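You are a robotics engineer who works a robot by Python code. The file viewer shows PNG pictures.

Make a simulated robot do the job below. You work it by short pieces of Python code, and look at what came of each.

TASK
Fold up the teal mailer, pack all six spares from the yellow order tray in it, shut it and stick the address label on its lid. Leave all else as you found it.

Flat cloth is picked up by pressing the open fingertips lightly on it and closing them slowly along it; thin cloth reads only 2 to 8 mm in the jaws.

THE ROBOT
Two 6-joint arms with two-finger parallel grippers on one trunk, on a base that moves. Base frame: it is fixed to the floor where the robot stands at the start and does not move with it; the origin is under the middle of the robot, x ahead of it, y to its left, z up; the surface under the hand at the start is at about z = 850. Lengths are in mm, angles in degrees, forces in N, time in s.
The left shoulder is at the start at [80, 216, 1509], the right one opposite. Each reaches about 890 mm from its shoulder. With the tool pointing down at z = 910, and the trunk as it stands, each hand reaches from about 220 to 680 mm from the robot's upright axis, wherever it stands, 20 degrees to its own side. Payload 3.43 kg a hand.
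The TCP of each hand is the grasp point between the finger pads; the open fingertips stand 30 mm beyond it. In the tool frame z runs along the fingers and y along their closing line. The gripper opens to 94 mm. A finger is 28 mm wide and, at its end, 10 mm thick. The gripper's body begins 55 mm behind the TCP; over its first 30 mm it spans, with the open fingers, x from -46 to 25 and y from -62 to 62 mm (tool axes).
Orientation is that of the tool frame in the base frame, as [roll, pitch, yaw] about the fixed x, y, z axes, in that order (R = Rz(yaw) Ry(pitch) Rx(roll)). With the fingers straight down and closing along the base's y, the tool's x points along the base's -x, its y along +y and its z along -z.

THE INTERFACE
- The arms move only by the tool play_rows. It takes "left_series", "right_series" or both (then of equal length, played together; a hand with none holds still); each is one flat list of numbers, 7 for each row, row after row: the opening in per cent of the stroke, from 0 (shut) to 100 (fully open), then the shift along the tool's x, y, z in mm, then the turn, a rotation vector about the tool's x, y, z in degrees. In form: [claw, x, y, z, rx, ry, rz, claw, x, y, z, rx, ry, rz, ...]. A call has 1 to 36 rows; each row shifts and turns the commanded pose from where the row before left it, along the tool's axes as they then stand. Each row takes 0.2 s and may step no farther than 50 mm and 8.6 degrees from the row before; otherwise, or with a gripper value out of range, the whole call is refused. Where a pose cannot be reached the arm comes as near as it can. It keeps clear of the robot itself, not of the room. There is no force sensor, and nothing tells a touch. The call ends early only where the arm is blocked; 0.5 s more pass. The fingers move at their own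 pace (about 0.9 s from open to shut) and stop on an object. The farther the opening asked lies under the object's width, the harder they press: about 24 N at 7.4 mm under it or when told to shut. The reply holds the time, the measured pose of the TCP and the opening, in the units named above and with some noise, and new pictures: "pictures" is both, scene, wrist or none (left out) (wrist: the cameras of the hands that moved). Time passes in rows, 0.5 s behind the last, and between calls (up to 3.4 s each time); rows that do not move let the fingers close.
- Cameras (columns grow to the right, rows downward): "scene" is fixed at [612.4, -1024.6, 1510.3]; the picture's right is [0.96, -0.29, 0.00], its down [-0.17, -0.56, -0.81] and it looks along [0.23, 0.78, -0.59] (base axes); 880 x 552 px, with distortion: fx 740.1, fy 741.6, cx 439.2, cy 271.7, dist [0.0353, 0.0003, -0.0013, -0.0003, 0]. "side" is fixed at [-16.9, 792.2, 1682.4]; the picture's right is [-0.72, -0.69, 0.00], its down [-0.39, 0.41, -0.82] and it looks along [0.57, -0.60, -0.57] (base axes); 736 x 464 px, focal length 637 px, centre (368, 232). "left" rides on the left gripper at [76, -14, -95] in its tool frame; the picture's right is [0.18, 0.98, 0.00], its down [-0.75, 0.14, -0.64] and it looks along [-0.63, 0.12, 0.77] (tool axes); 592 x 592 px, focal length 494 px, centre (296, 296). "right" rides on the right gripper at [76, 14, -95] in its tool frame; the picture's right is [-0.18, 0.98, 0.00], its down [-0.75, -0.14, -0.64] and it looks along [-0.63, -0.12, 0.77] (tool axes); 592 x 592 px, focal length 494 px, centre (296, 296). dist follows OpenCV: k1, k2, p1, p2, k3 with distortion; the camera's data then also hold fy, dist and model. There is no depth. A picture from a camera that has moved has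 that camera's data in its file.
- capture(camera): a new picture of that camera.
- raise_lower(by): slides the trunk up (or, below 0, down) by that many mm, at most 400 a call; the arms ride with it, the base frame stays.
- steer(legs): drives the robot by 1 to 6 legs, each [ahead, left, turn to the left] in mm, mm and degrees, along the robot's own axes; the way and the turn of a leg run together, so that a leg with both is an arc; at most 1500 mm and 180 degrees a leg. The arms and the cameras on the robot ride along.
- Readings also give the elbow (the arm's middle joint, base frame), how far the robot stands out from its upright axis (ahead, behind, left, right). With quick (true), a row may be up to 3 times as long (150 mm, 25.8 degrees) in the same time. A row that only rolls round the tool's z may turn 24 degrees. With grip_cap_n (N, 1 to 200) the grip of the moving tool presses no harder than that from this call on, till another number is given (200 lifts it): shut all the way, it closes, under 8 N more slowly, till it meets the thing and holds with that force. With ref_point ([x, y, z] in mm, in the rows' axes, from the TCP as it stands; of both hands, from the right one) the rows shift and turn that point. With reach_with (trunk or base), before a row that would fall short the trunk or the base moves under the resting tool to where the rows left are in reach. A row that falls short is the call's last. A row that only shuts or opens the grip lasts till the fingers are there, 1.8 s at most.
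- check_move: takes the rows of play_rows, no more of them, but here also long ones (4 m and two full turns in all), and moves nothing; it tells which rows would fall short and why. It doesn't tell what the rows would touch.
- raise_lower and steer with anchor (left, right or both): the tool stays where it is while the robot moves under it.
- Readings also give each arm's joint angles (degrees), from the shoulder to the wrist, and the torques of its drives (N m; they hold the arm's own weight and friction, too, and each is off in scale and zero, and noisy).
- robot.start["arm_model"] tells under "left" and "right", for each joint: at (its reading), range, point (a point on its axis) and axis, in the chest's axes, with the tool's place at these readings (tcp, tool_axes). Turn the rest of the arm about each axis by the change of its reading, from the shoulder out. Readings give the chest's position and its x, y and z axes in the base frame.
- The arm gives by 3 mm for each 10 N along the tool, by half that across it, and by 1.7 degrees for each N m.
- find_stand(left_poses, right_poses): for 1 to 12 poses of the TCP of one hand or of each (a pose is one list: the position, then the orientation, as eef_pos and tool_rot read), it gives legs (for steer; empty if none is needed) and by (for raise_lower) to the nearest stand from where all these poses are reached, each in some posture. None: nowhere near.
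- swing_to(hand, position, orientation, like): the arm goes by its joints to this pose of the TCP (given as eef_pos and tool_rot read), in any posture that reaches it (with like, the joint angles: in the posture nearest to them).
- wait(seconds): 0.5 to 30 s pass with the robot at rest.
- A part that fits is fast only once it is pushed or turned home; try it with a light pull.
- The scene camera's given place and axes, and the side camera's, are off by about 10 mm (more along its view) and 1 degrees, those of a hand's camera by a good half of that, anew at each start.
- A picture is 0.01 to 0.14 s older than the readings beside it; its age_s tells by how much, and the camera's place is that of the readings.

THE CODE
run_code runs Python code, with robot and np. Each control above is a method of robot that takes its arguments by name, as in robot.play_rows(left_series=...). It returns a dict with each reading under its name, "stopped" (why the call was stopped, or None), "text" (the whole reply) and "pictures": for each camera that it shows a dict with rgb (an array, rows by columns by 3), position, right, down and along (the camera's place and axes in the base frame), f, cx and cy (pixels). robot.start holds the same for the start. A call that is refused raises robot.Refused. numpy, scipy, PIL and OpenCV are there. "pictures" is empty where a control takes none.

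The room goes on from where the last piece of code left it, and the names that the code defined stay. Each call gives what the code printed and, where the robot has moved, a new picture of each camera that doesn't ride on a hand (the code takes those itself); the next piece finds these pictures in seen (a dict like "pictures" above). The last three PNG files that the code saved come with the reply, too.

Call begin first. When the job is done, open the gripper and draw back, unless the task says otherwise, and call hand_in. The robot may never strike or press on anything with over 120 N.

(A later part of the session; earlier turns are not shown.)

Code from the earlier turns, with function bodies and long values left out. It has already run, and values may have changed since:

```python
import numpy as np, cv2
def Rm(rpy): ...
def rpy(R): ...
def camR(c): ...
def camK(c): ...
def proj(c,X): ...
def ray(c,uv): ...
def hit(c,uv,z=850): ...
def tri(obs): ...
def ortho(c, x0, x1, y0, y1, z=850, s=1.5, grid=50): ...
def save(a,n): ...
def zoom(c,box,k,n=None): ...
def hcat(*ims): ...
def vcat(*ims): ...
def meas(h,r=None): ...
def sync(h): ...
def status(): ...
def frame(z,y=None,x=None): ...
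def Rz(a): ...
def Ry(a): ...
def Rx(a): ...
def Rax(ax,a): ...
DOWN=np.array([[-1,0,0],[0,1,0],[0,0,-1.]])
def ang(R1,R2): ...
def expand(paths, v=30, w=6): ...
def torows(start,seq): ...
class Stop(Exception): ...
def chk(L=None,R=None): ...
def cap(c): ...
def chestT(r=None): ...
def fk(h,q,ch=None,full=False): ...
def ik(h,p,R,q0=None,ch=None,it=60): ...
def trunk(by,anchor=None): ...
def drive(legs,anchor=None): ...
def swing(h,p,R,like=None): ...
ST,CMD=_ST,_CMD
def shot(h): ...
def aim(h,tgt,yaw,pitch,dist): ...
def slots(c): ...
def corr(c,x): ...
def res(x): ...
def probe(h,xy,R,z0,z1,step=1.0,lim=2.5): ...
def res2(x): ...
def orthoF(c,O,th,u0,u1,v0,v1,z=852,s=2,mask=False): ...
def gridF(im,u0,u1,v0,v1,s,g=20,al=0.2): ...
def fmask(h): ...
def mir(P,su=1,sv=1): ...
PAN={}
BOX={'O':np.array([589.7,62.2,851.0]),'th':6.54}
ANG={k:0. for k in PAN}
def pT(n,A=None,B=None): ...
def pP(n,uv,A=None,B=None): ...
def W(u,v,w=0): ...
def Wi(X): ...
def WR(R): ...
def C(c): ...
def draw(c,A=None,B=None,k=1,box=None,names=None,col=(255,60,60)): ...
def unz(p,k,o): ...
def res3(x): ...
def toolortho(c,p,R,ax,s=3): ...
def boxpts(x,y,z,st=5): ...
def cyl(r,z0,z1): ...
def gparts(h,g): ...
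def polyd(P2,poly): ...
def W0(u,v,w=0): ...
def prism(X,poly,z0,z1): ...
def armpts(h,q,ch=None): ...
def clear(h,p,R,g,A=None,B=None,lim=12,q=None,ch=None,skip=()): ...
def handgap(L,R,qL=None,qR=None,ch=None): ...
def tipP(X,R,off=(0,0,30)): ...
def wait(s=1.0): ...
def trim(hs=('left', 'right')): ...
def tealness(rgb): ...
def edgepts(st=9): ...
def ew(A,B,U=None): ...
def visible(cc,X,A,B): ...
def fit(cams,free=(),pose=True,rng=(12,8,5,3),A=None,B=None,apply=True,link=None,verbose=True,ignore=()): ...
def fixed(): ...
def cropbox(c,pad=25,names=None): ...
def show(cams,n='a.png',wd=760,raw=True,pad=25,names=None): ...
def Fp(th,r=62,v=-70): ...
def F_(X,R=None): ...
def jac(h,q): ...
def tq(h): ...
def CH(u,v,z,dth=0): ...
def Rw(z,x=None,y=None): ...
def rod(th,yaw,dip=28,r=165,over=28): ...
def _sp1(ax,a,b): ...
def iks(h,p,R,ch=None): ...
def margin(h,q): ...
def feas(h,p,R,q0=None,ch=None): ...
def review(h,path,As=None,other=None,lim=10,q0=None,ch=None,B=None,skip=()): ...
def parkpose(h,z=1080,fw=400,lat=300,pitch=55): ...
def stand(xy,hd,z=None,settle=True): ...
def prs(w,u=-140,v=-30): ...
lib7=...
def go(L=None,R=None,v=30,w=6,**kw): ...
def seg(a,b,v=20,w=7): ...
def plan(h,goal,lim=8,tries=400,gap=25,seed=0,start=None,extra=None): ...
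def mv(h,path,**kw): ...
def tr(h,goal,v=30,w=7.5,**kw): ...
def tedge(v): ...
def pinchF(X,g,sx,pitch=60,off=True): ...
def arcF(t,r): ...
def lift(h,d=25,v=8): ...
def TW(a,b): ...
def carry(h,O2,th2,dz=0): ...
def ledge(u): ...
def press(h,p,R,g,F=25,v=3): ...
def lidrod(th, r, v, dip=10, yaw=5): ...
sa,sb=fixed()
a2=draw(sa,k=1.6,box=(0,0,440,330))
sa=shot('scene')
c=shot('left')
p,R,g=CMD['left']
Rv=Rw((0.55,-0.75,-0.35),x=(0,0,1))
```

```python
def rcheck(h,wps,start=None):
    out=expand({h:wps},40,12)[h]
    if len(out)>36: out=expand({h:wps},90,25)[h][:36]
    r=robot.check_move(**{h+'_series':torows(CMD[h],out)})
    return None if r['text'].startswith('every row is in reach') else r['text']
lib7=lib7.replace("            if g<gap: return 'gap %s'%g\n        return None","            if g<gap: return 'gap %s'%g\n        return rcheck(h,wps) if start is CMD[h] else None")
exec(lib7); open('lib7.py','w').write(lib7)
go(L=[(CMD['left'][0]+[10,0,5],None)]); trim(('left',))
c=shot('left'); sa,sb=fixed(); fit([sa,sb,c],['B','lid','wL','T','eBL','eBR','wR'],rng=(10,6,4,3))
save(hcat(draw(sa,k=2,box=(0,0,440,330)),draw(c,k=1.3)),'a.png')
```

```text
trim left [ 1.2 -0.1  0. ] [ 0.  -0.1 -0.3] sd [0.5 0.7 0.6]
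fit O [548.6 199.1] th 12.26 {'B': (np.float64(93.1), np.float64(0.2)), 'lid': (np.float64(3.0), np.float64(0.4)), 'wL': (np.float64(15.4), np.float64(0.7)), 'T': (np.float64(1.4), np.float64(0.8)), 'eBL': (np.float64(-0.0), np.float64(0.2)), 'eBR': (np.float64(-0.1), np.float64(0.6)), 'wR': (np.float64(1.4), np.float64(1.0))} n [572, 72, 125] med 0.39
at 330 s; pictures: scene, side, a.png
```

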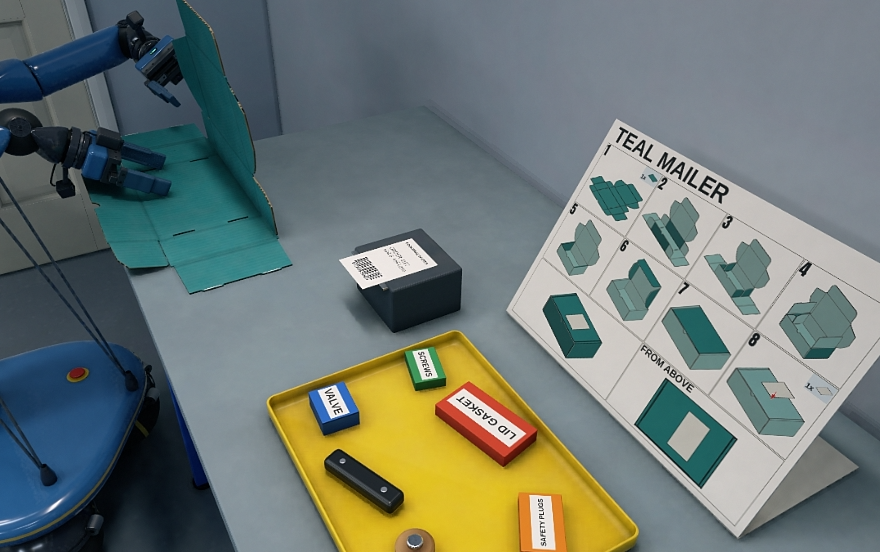

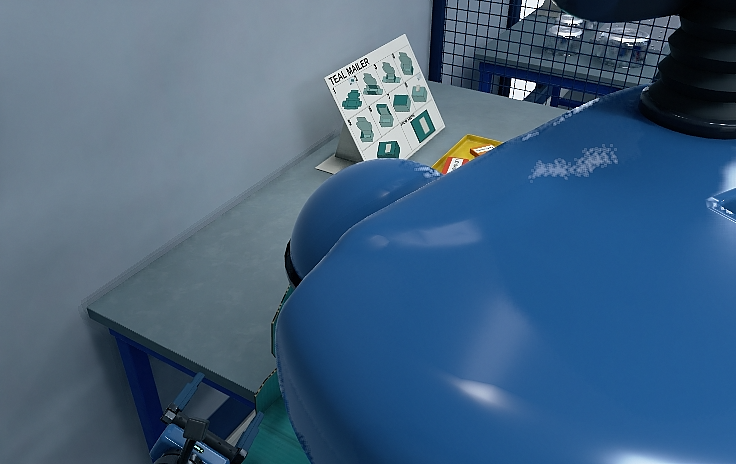

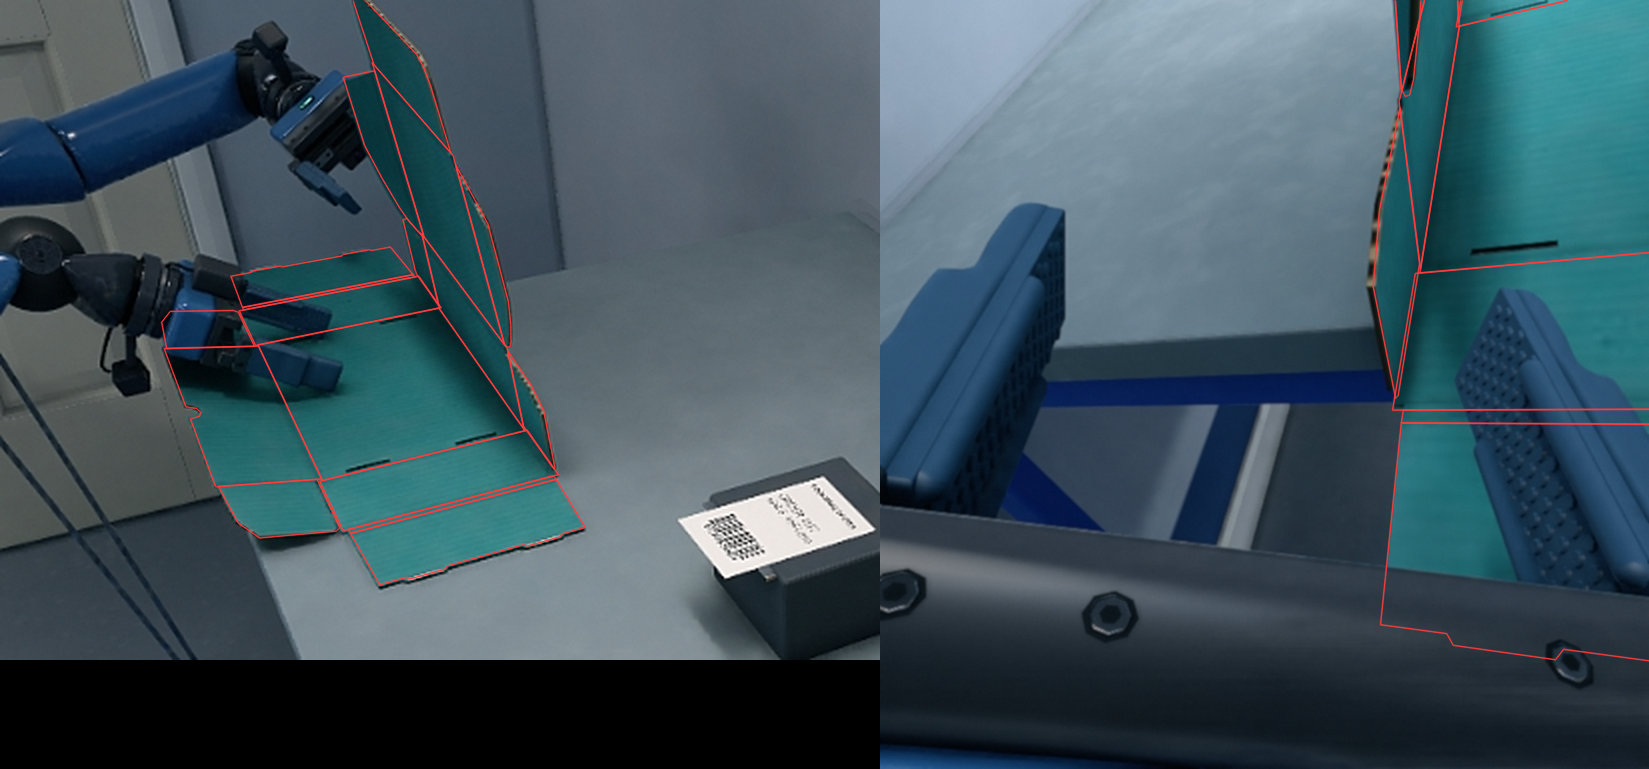

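```python
ANG.update(B=93.8,lid=1.5,T=0,eBL=0,eBR=0,wR=0,wL=14.5)
def pframe(n,A=None):
    # world: outward direction, hinge direction, inner normal
    R,t=pT(n,dict(ANG,**(A or {}))); od=np.r_[PAN[n][2],0.]
    return R@od,R@np.cross(od,[0,0,1.]),R[:,2]
def pinch(n,A,uv,d,sx,g):
    # fingers in the panel's plane, pointing along d (panel coordinates), tip at uv
    R,t=pT(n,dict(ANG,**A)); z=R@np.r_[d,0.]; Rt=frame(z,y=R[:,2]*sx)
    return (tipP(R@np.r_[uv,0.]+t,Rt),Rt,g)
def touch(n,A,uv,Rt,side=-1,g=0,gap=0,fy=None):
    # fingertip against a panel's face (side -1: outer face), tip centre over uv
    R,t=pT(n,dict(ANG,**A)); m=R[:,2]*side; w=g*0.47
    y0,y1=(-w-10,w+10) if fy is None else ((w,w+10) if fy>0 else (-w-10,-w))
    sup=14*abs(m@Rt[:,0])+(y1-y0)/2*abs(m@Rt[:,1])
    return (tipP(R@np.r_[uv,0.]+t+m*(sup+1.5+gap),Rt,(0,(y0+y1)/2,30)),Rt,g)
dW=(-np.sin(np.radians(10)),-np.cos(np.radians(10)))
for sx in (1,-1):
    sp=[({'wL':14.5},215,35),({'wL':14.5},148,35),({'wL':14.5},148,0),({'wL':-14},148,0),({'wL':0,'B':78},148,0)]
    pp=[pinch('wL',A,(255,v),dW,sx,g) for A,v,g in sp]
    review('left',pp,[s_[0] for s_ in sp]); print(rcheck('left',pp))
```

```text
0 ok [ 40 -16 128  80 -89 107] gap 155.2 {}
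1 ok [ 25 -14 127  74 -75 111] gap 139.4 {}
2 ok [ 25 -14 127  74 -75 111] gap 149.8 {'f+/wL': 0.0, 'f-/wL': 0.0}
3 ok [  26    6  107   83 -103  107] gap 164.4 {'f+/wL': 0.0, 'f-/wL': 0.0}
4 ok [ 28   5 107  81 -94 123] gap 184.0 {'f+/wL': 0.0, 'f-/wL': 0.0}
left hand would fall short: row 2, 3, 4 (row 2: the arm would meet the robot's body; short by 28.0 mm and 8.0 degrees; another posture of the arm reaches the last pose; with reach_with the robot looks for a place from which the rows are in reach)
0 ok [ 40 -16 128  80 -89 -73] gap 155.2 {}
1 ok [ 25 -14 127  74 -75 -69] gap 139.4 {}
2 ok [ 25 -14 127  74 -75 -69] gap 149.8 {'f+/wL': 0.0, 'f-/wL': 0.0}
3 ok [  26    6  107   83 -103  -73] gap 164.4 {'f+/wL': 0.0, 'f-/wL': 0.0}
4 ok [ 28   5 107  81 -94 -57] gap 184.0 {'f+/wL': 0.0, 'f-/wL': 0.0}
left hand would fall short: row 6, 7, 8, 9, 10, 11, 12, 13, 14 (row 6: the arm would meet the robot's body; short by 3.0 mm and 4.0 degrees; another posture of the arm reaches the last pose; with reach_with the robot looks for a place from which the rows are in reach)
at 330 s; pictures: scene, side
```

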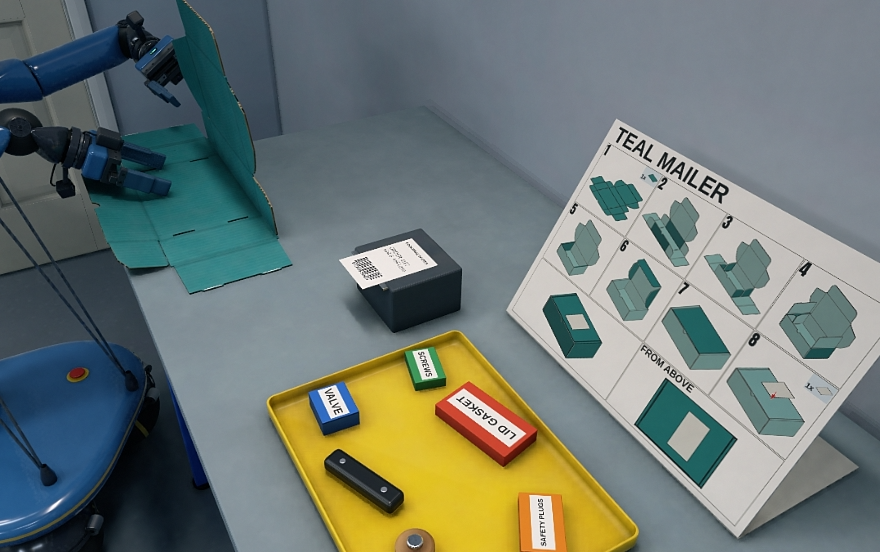

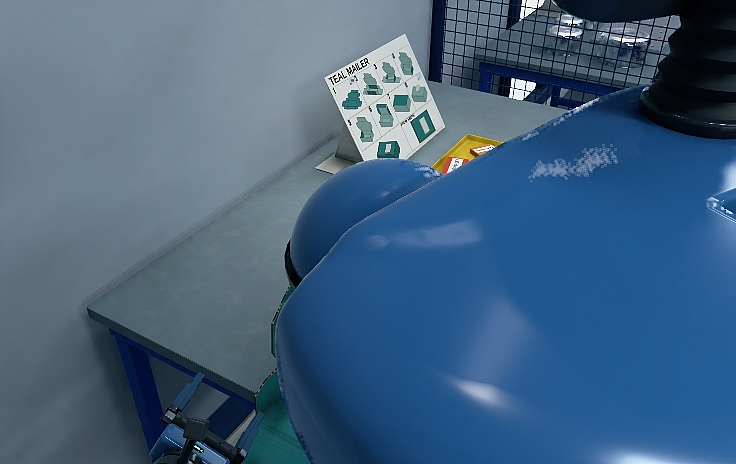

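```python
def earpath(n,phis,r=58,hh=26,dip=38,yaws=None,A0=None):
    sv=1 if n[-1]=='L' else -1; su=1 if n[1]=='B' else -1; out=[];As=[]
    for i,ph in enumerate(phis):
        yw=np.radians(yaws[i] if yaws is not None else np.interp(ph,[0,60,140],[5,15,35])); dp=np.radians(dip)
        d=(np.cos(dp)*np.sin(yw),-sv*np.cos(dp)*np.cos(yw),-np.sin(dp))
        A=dict(A0 or {}); A[n]=ph
        out.append(touch(n,A,(su*(83+hh),sv*(125+r)),Rw(d,x=(0,0,1)))); As.append(A)
    return out,As
ch=CH(-500,110,1370,-8)
RhB=WR(Ry(-45)@DOWN); holdB=(tipP(W(-10,-45,2.8),RhB,(14,0,30)),RhB,100)
sp=[({'wL':14.5},215,35),({'wL':14.5},148,35),({'wL':14.5},148,0),({'wL':-14},148,0),({'wL':0,'B':78},148,0)]
for sx in (1,-1):
    pp=[pinch('wL',A,(255,v),dW,sx,g) for A,v,g in sp]
    review('left',pp,[s_[0] for s_ in sp],other=holdB,ch=ch)
pp,As=earpath('eBL',[-15,0,20,45,70,90,115,140],A0={'B':90,'wL':3})
review('left',pp,As,other=holdB,ch=ch)
review('right',[holdB],other=pp[-1],ch=ch)
```

```text
0 ok [ 26   6  98  82 -95  98] gap 215.1 {}
1 ok [ 17   7  98  80 -86 100] gap 168.8 {}
2 ok [ 17   7  98  80 -86 100] gap 180.7 {'f+/wL': 0.0, 'f-/wL': 0.0}
3 ok [  14   28   69   81 -110   88] gap 193.7 {'f+/wL': 0.0, 'f-/wL': 0.0}
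4 ok [  15   27   68   81 -100  105] gap 211.1 {'f+/wL': 0.0, 'f-/wL': 0.0}
0 ok [ 26   6  98  82 -95 -82] gap 215.1 {}
1 ok [ 17   7  98  80 -86 -80] gap 168.8 {}
2 ok [ 17   7  98  80 -86 -80] gap 180.7 {'f+/wL': 0.0, 'f-/wL': 0.0}
3 ok [  14   28   69   81 -110  -92] gap 193.7 {'f+/wL': 0.0, 'f-/wL': 0.0}
4 ok [  15   27   68   81 -100  -75] gap 211.1 {'f+/wL': 0.0, 'f-/wL': 0.0}
0 ok [ 14  22  70  52 -92  91] gap 182.0 {'f+/eBL': 0.0, 'f-/eBL': 5.5}
1 ok [ 15  19  74  52 -93  92] gap 179.3 {'f+/eBL': 0.0}
2 ok [ 15  14  82  52 -93  95] gap 172.4 {'f+/eBL': 1.5}
3 ok [ 14   8  90  52 -90 100] gap 158.4 {'f+/eBL': 1.5, 'f-/eBL': 9.9}
4 ok [ 11   2  97  50 -85 106] gap 136.6 {'f+/eBL': 1.5, 'f-/eBL': 7.6}
5 ok [  7  -2 101  48 -78 112] gap 114.7 {'f+/eBL': 1.5, 'f-/eBL': 5.3}
6 ok [  1  -4 104  43 -69 121] gap 88.1 {'f+/eBL': 1.5, 'f-/eBL': 2.2}
7 ok [ -5  -4 104  37 -62 131] gap 69.7 {'f+/eBL': 4.1, 'f-/eBL': 1.5}
0 ok [-22 -10 110 -12 -57  16] gap 69.7 {'f+/base': 1.3, 'f+/table': 2.8, 'f-/base': 1.3, 'f-/table': 2.8}
at 330 s; pictures: none, as the robot has not moved
```

```python
lift('right',25); go(R=[(CMD['right'][0]+[0,-20,45],None)])
go(L=[(CMD['left'][0]+[0,0,50],None)])
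drive([[-70,0,0]]); wait(1); sync('left');sync('right')
print(CMD['left'][0],CMD['right'][0])
tr('left',parkpose('left',1060,440,380)[:2]+(35,)); tr('right',parkpose('right',1040,440,200)[:2]+(100,))
stand(W(-500,110),BOX['th']-8,1370)
sa,sb=fixed(); fit([sa,sb],['B','lid','wL','F'],rng=(8,5,3))
holdB=(tipP(W(-10,-45,2.8),RhB,(14,0,30)),RhB,100)
press('right',*holdB,F=26)
sx=-1
tr('left',pinch('wL',{},(255,215),dW,sx,35)); go(L=[(None,None)])
c=shot('left'); sa,sb=fixed(); fit([sa,sb,c],['B','lid','wL'],rng=(8,5,3)); show([sb,c],wd=700)
```

```text
[ 497.1  510.  1002.7] [415.6 252.5 942.5]
Traceback (most recent call last):
  File "code55", line 6, in <module>
    tr('left',parkpose('left',1060,440,380)[:2]+(35,)); tr('right',parkpose('right',1040,440,200)[:2]+(100,))
                                                        ~~^^^^^^^^^^^^^^^^^^^^^^^^^^^^^^^^^^^^^^^^^^^^^^^^^^^
Stop: no plan: reach [-12. -19.   0. 146.  -7. -72.   7.]
at 340 s; pictures: scene, side
```

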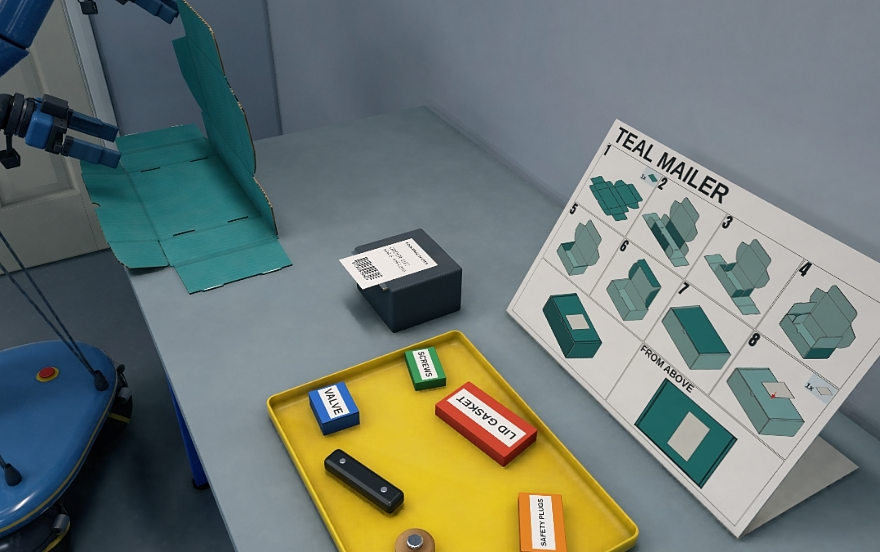

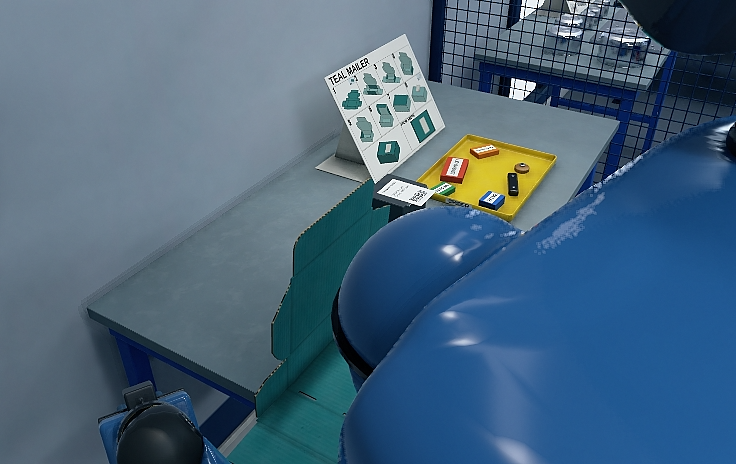

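```python
_stand0=globals().get('_stand0') or stand
def stand(xy,hd,z=None,settle=True,lim=18,skip=()):
    x,y,h0=ST['r']['robot x, y, heading']; z0=ST['r']['chest position'][2]; z=z0 if z is None else z
    steps=[(0,max(z,z0))]+[(s_,max(z,z0)) for s_ in np.linspace(.1,1,10)]+[(1,z)]
    for s_,zz in steps:
        D=Rz((hd-h0)*s_); o=np.r_[np.array([x,y])*(1-s_)+np.array(xy[:2])*s_,zz]
        for h in CMD:
            p,R,g=CMD[h]; cl=clear(h,o+D@(p-[x,y,z0]),D@R,g,lim=lim,q=np.array(ST['r'][h+'_joint angles']),ch=(o,Rz(h0+(hd-h0)*s_)),skip=skip)
            if cl: raise Stop('stand: %s %.1f %s'%(h,s_,cl))
    _stand0(xy,hd,z,settle)
stand(W(-500,110),BOX['th']-8,1370)
sa,sb=fixed(); fit([sa,sb],['B','lid','wL','F'],rng=(8,5,3))
holdB=(tipP(W(-10,-45,2.8),RhB,(14,0,30)),RhB,100)
press('right',*holdB,F=26)
sx=-1
tr('left',pinch('wL',{},(255,215),dW,sx,35)); go(L=[(None,None)])
c=shot('left'); sa,sb=fixed(); fit([sa,sb,c],['B','lid','wL'],rng=(8,5,3)); show([sb,c],wd=700)
```

```text
trim left [-0.7 -1.1  1.5] [-0.1 -0.  -0.1] sd [0.9 1.1 0.5]
trim right [ 0.3 -0.2  1.4] [-0.   0.1  0.1] sd [0.3 0.6 0.7]
stand [33.0, 202.5, 4.2] [35.8, 202.4, 1370.7]
fit O [548.  197.8] th 12.33 {'B': (np.float64(94.5), np.float64(0.3)), 'lid': (np.float64(1.1), np.float64(0.4)), 'wL': (np.float64(13.3), np.float64(1.1)), 'F': (np.float64(12.5), np.float64(0.5))} n [641, 599] med 0.38
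hold right [-2.3 -1.   6.2]
fit O [548.2 198.7] th 12.26 {'B': (np.float64(95.0), np.float64(0.2)), 'lid': (np.float64(0.4), np.float64(0.3)), 'wL': (np.float64(13.8), np.float64(0.2))} n [571, 625, 88] med 0.40
at 357 s; pictures: scene, side, a.png
```

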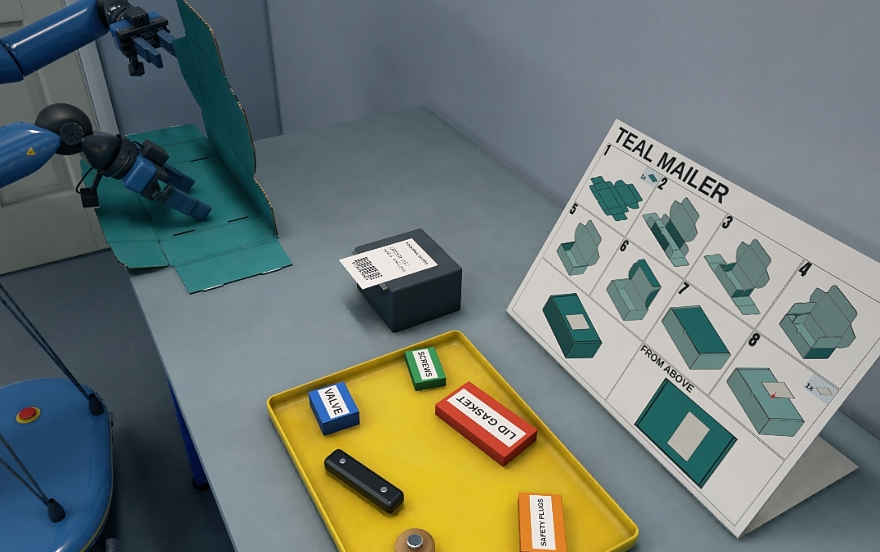

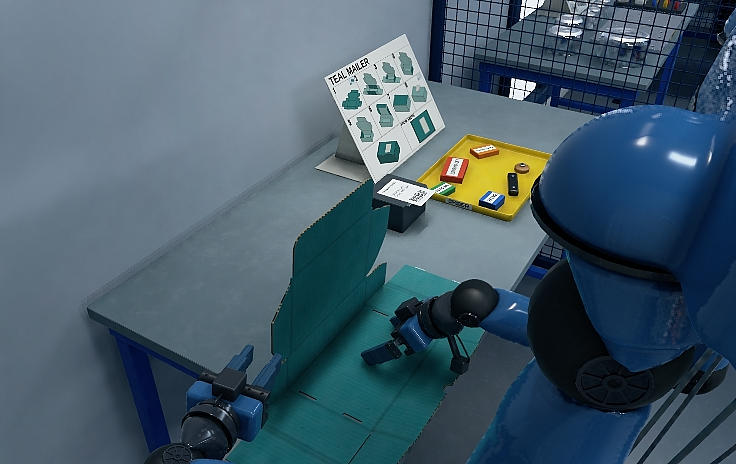

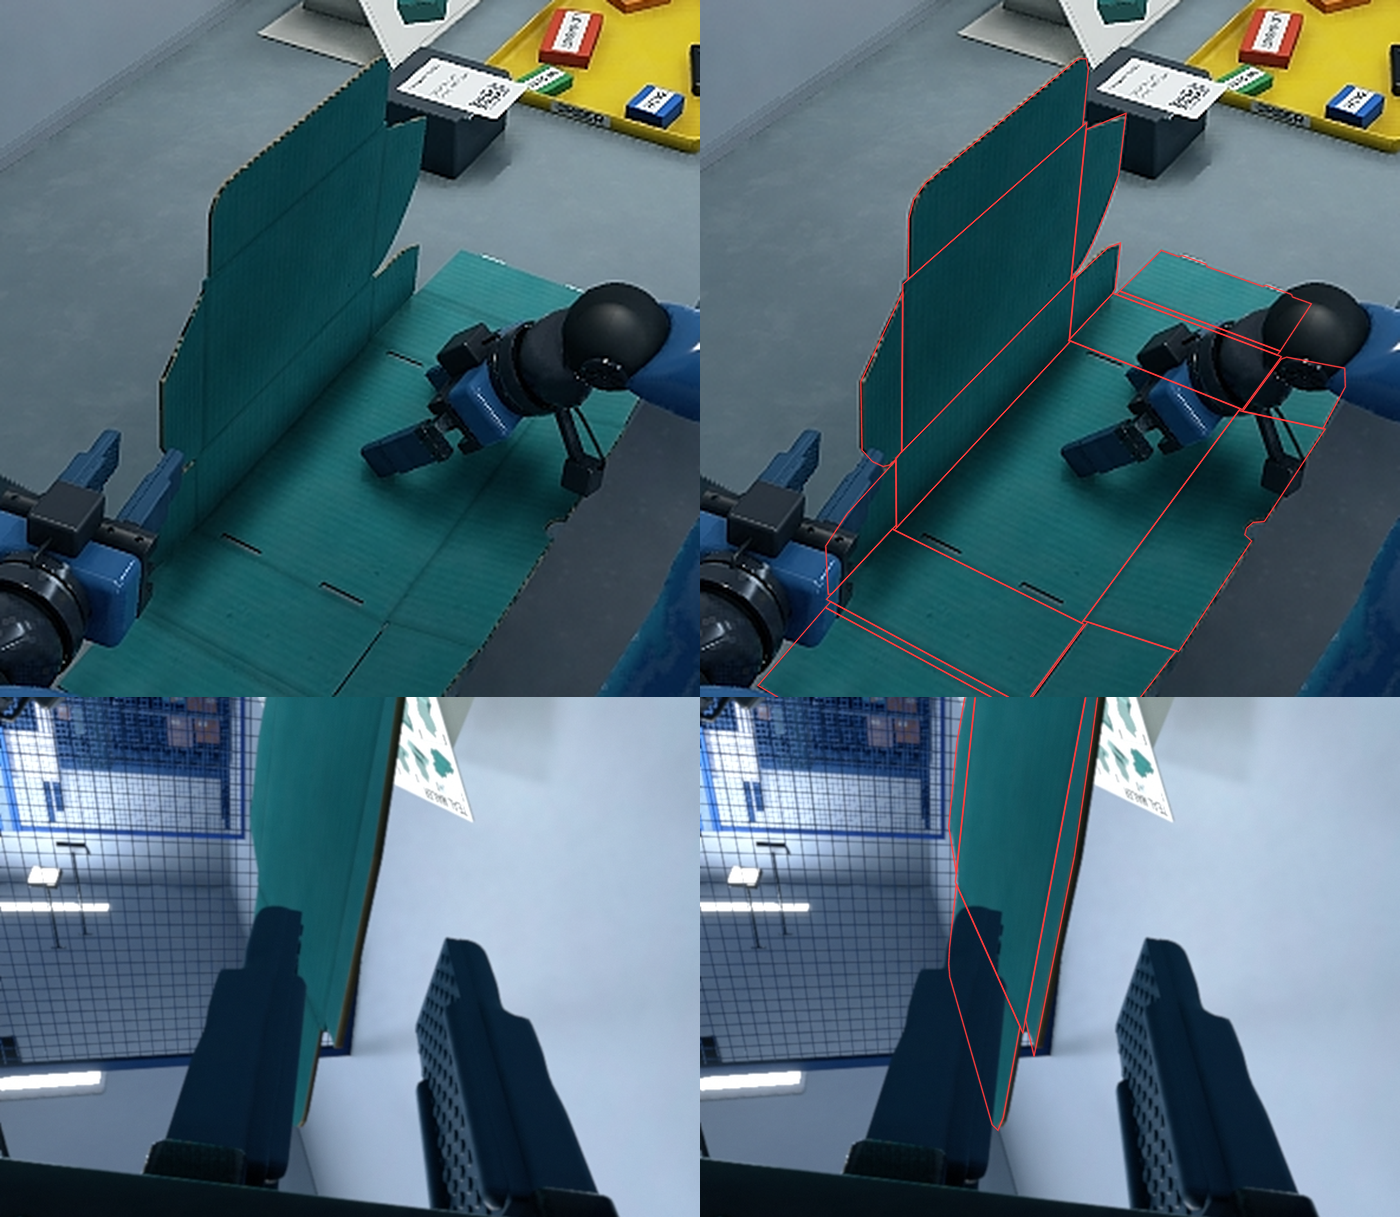

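```python
ANG.update(B=95,lid=0.4,wL=13.8)
PW=lambda A,v,g: pinch('wL',A,(255,v),dW,sx,g)
go(L=[PW({},148,35)],v=12); go(L=[PW({},148,0)]*2)
print(ST['r']['left_grip_width'])
go(L=[PW({'wL':a},148,0) for a in (7,0,-6,-12)],v=5,w=3,quiet=False)
go(L=[PW({'wL':-5,'B':90},148,0),PW({'wL':0,'B':85},148,0),PW({'wL':0,'B':80},148,0)],v=6,w=3,quiet=False)
go(L=[PW({'wL':0,'B':88},148,0)],v=6,w=3); go(L=[PW({'wL':0,'B':88},148,60)]*2); go(L=[PW({'wL':0,'B':88},215,60)],v=12)
ANG.update(B=89,wL=2)
c=shot('left'); sa,sb=fixed(); fit([sa,sb,c],['B','lid','wL'],rng=(15,8,5,3)); show([sb,c],wd=600)
```

```text
6.7
left p [ 588.6  387.3 1028.6] rpy [153.6  77.9  64.6] w 6.7 err [ 0.5 -0.4 -0.5] [-0.3 -0.1  0.3] q [  15.   26.    0.   71.   81. -108.  -91.]
right p [536.5 148.9 884.2] rpy [-180.    45.5 -167.4] w 94.4 err [-2.2 -0.9  6.1] [ 0.1 -0.5  0.3] q [-21. -10.   0. 110. -11. -56.  15.]
t 362.7 chest [32.9, 200.9, 1370.1] base [32.9, 202.4, 4.2]
left p [ 622.2  397.3 1026.5] rpy [-135.    76.1  146.3] w 6.7 err [1.2 1.1 0.4] [-0.1  0.2 -0.1] q [  15.   27.    0.   69.   81. -100.  -76.]
right p [536.5 148.9 884.2] rpy [-180.    45.5 -167.4] w 94.4 err [-2.2 -0.9  6.1] [ 0.1 -0.5  0.3] q [-21. -10.   0. 110. -11. -56.  15.]
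t 364.9 chest [32.9, 201.1, 1370.1] base [32.9, 202.5, 4.2]
fit O [547.2 198.7] th 12.22 {'B': (np.float64(88.6), np.float64(0.3)), 'lid': (np.float64(-0.5), np.float64(0.3)), 'wL': (np.float64(-0.7), np.float64(0.3))} n [588, 624, 99] med 0.41
at 369 s; pictures: scene, side, a.png
```

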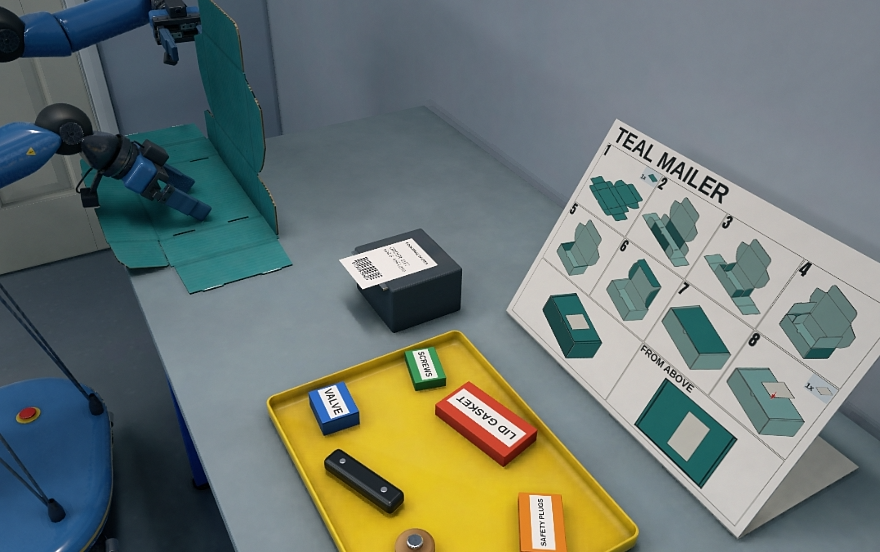

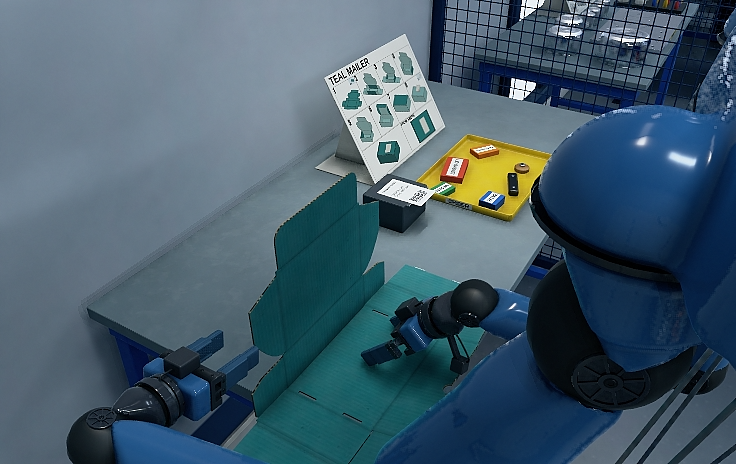

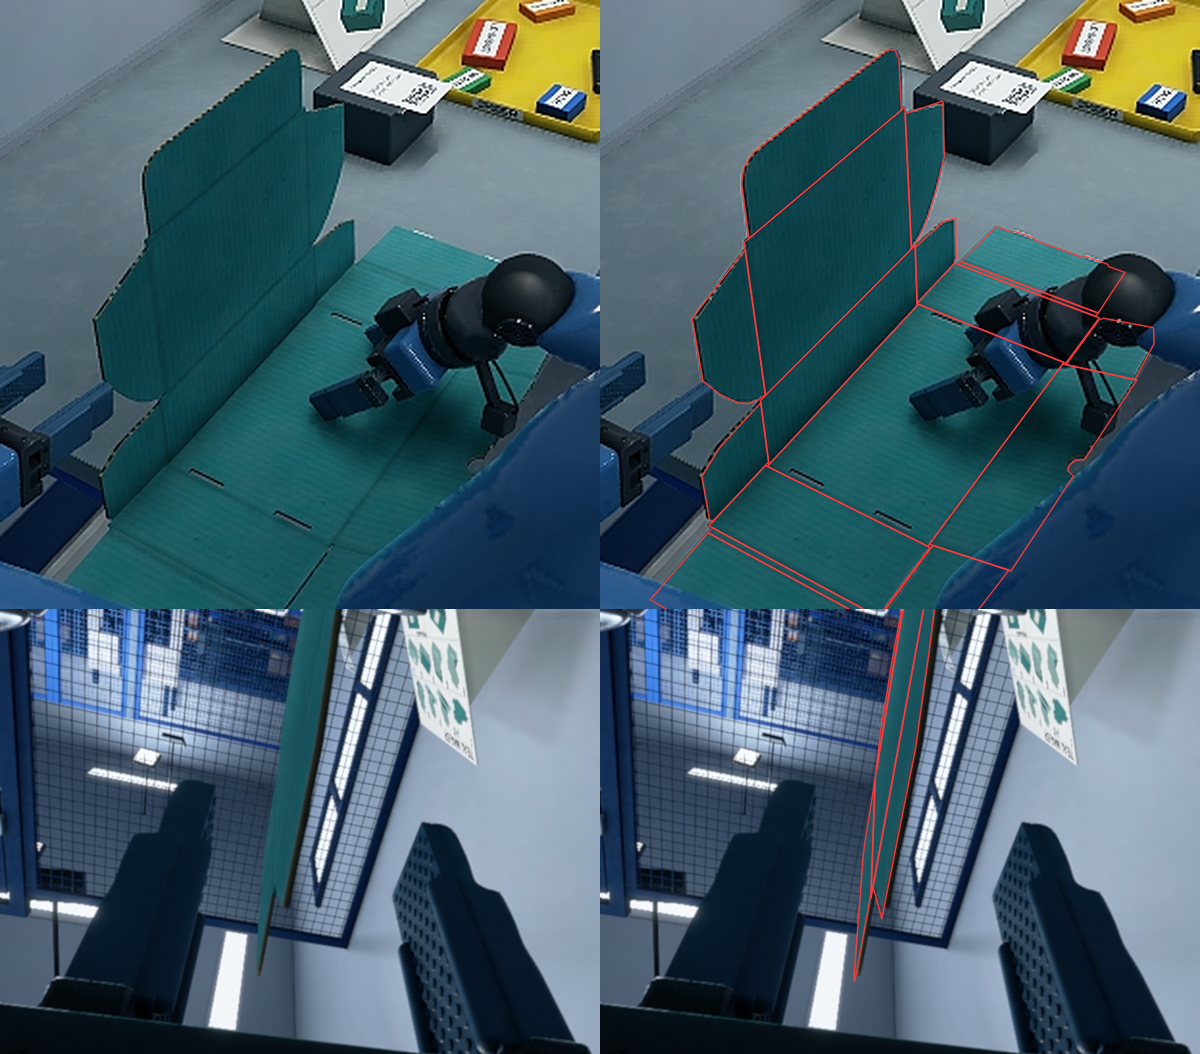

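```python
ANG.update(B=88.3,lid=-0.3,wL=-0.5)
pp,As=earpath('eBL',[-15,0,15,30,45,60,75,90],hh=22,A0={'B':90})
go(L=[(None,None,0)]*2)
tr('left',pp[0]); go(L=pp[1:],v=6,w=4,quiet=False)
ANG.update(eBL=90,B=91)
c=shot('left'); c2=shot('right'); sa,sb=fixed(); fit([sa,sb,c,c2],['B','lid','eBL'],rng=(15,8,5,3)); show([sa,sb,c],wd=560)
```

```text
left p [531.3 357.7 891.8] rpy [-179.8  -52.   -55.5] w 0.0 err [ 2.4 -0.9 -0.2] [ 0.1 -0.1 -0.1] q [  7.  -2.   0. 100.  48. -77. 112.]
right p [538.5 149.9 883.7] rpy [-179.9   45.8 -167.6] w 94.4 err [-0.2  0.1  5.6] [ 0.1 -0.8  0.1] q [-21. -10.   0. 110. -11. -56.  16.]
t 381.1 chest [34.1, 201.8, 1370.1] base [33.0, 202.5, 4.2]
fit O [543.8 193.1] th 14.47 {'B': (np.float64(92.2), np.float64(0.2)), 'lid': (np.float64(-0.2), np.float64(0.3)), 'eBL': (np.float64(88.1), np.float64(0.3))} n [549, 538, 35, 65] med 0.45
at 381 s; pictures: scene, side, a.png
```

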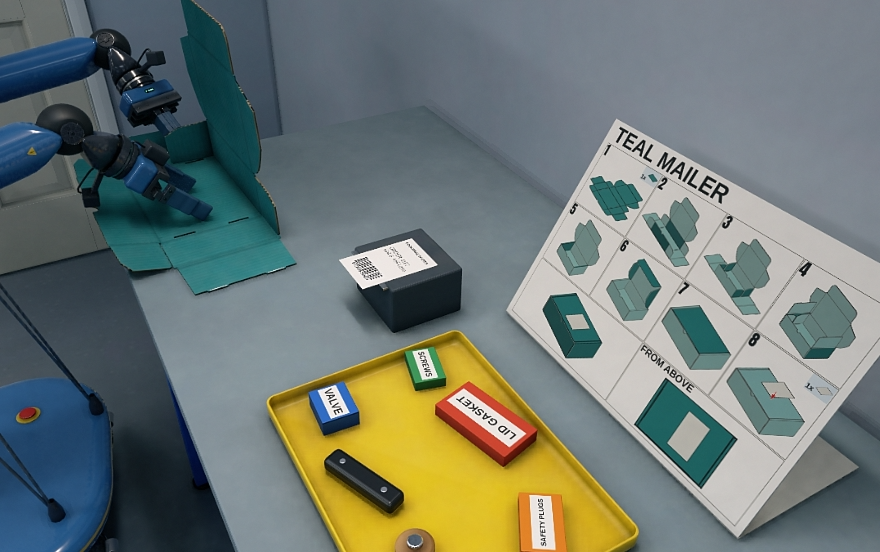

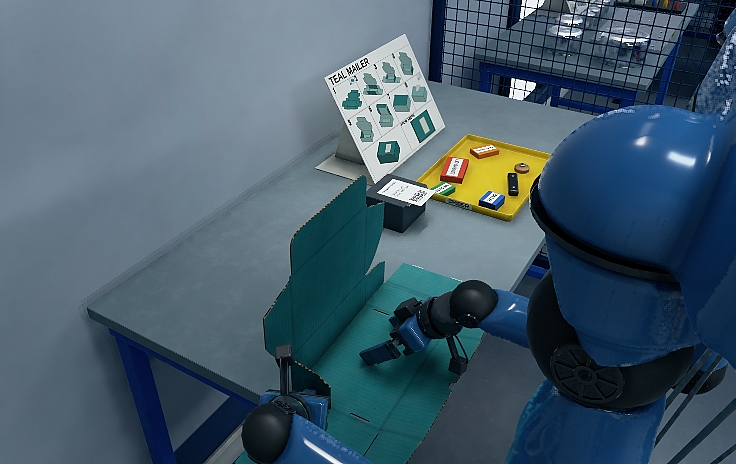

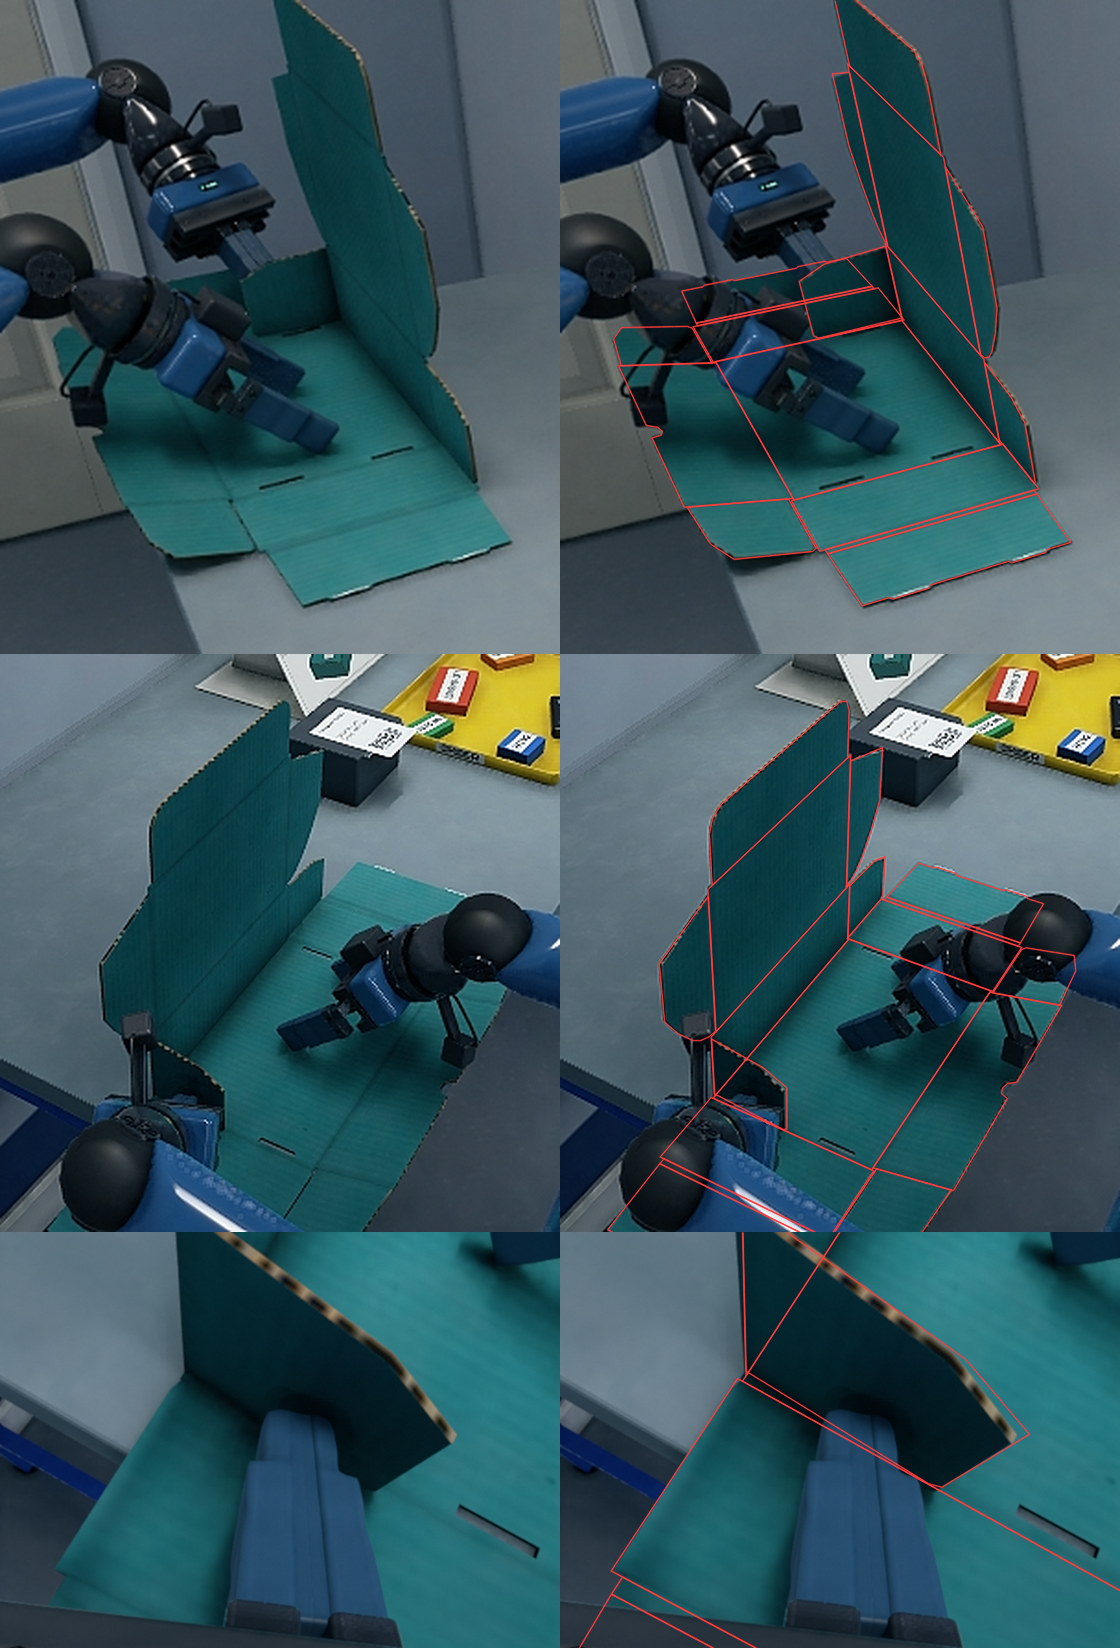

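```python
def look(free,rng=(15,8,5,3),hands=('left','right'),**kw):
    cs=[shot(h) for h in hands]; cs=list(fixed())+cs; fit(cs,free,rng=rng,**kw); return cs
pp,As=earpath('eBL',[92,104,116,128],hh=22,A0={'B':91})
go(L=pp,v=6,w=4,quiet=False); ANG['eBL']=128
cs=look(['B','lid','eBL'])
pp,As=earpath('eBL',[115,100,85,70,58],hh=24,A0={'B':91})
go(L=pp,v=8,w=5); ANG['eBL']=85
cs=look(['B','lid','eBL'],rng=(30,20,12,8,5,3)); show(cs[1:3],wd=600)
```

```text
left p [532.1 312.2 891.1] rpy [-179.9  -52.1  -43.7] w 0.0 err [0.9 0.3 0.1] [-0.  -0.1 -0.1] q [ -4.  -6.   0. 105.  38. -62. 129.]
right p [538.5 149.9 883.7] rpy [-179.9   45.8 -167.6] w 94.4 err [-0.2  0.1  5.6] [ 0.1 -0.8  0.1] q [-21. -10.   0. 110. -11. -56.  16.]
t 383.9 chest [34.1, 201.9, 1370.1] base [33.0, 202.5, 4.2]
fit O [544.  192.6] th 14.49 {'B': (np.float64(91.0), np.float64(0.1)), 'lid': (np.float64(-0.7), np.float64(0.2)), 'eBL': (np.float64(127.6), np.float64(0.2))} n [548, 563, 53, 63] med 0.46
fit O [544.1 192.8] th 14.39 {'B': (np.float64(89.1), np.float64(0.3)), 'lid': (np.float64(-1.1), np.float64(0.4)), 'eBL': (np.float64(81.7), np.float64(0.4))} n [565, 571, 24, 69] med 0.44
at 387 s; pictures: scene, side, a.png
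```

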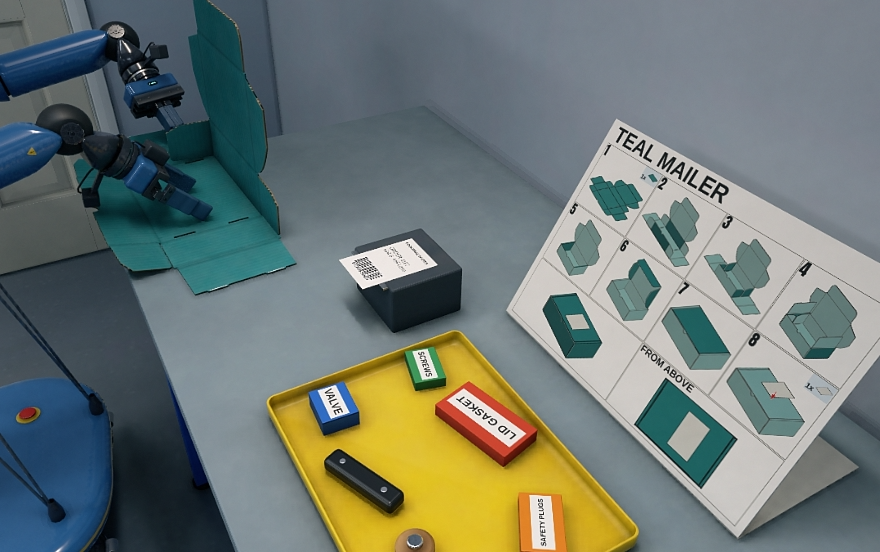

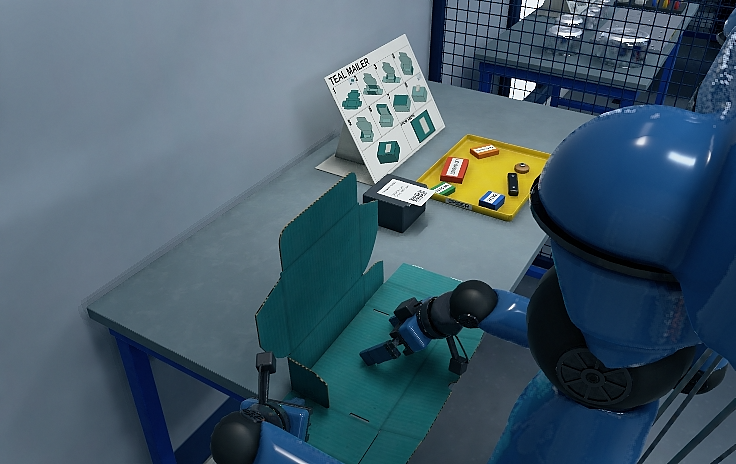

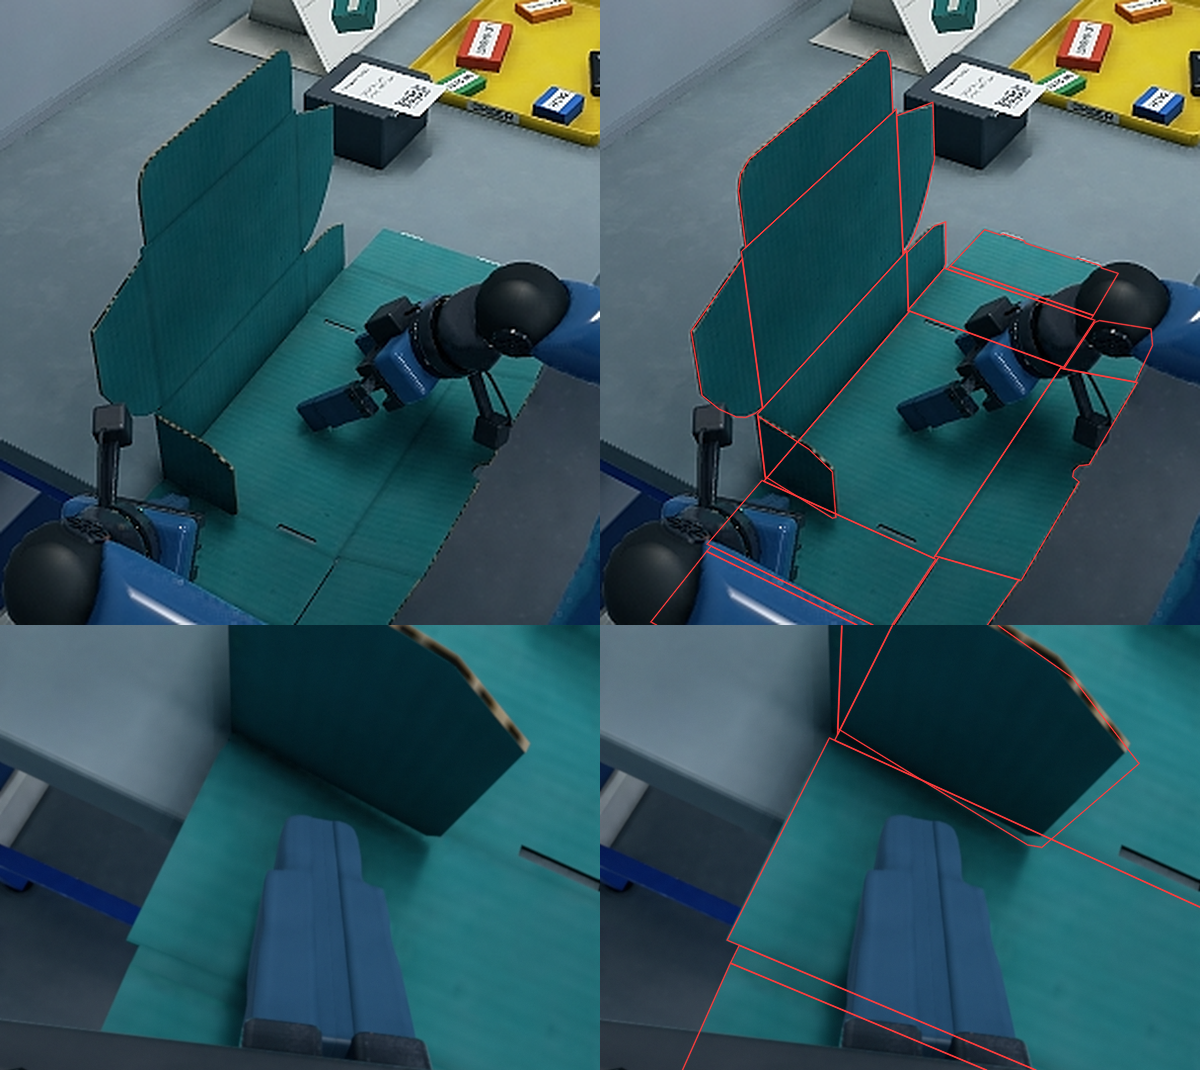

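```python
pp,As=earpath('eBL',[75,90,104,116,126,134,126,115,100,85,70,60],hh=23,A0={'B':91})
go(L=pp,v=8,w=5); ANG['eBL']=89
cs=look(['B','lid','eBL']); show(cs[1:4],wd=500)
```

```text
fit O [544.3 191.8] th 14.46 {'B': (np.float64(87.8), np.float64(0.3)), 'lid': (np.float64(-1.1), np.float64(0.4)), 'eBL': (np.float64(84.0), np.float64(0.3))} n [585, 571, 28, 66] med 0.43
at 393 s; pictures: scene, side, a.png
```

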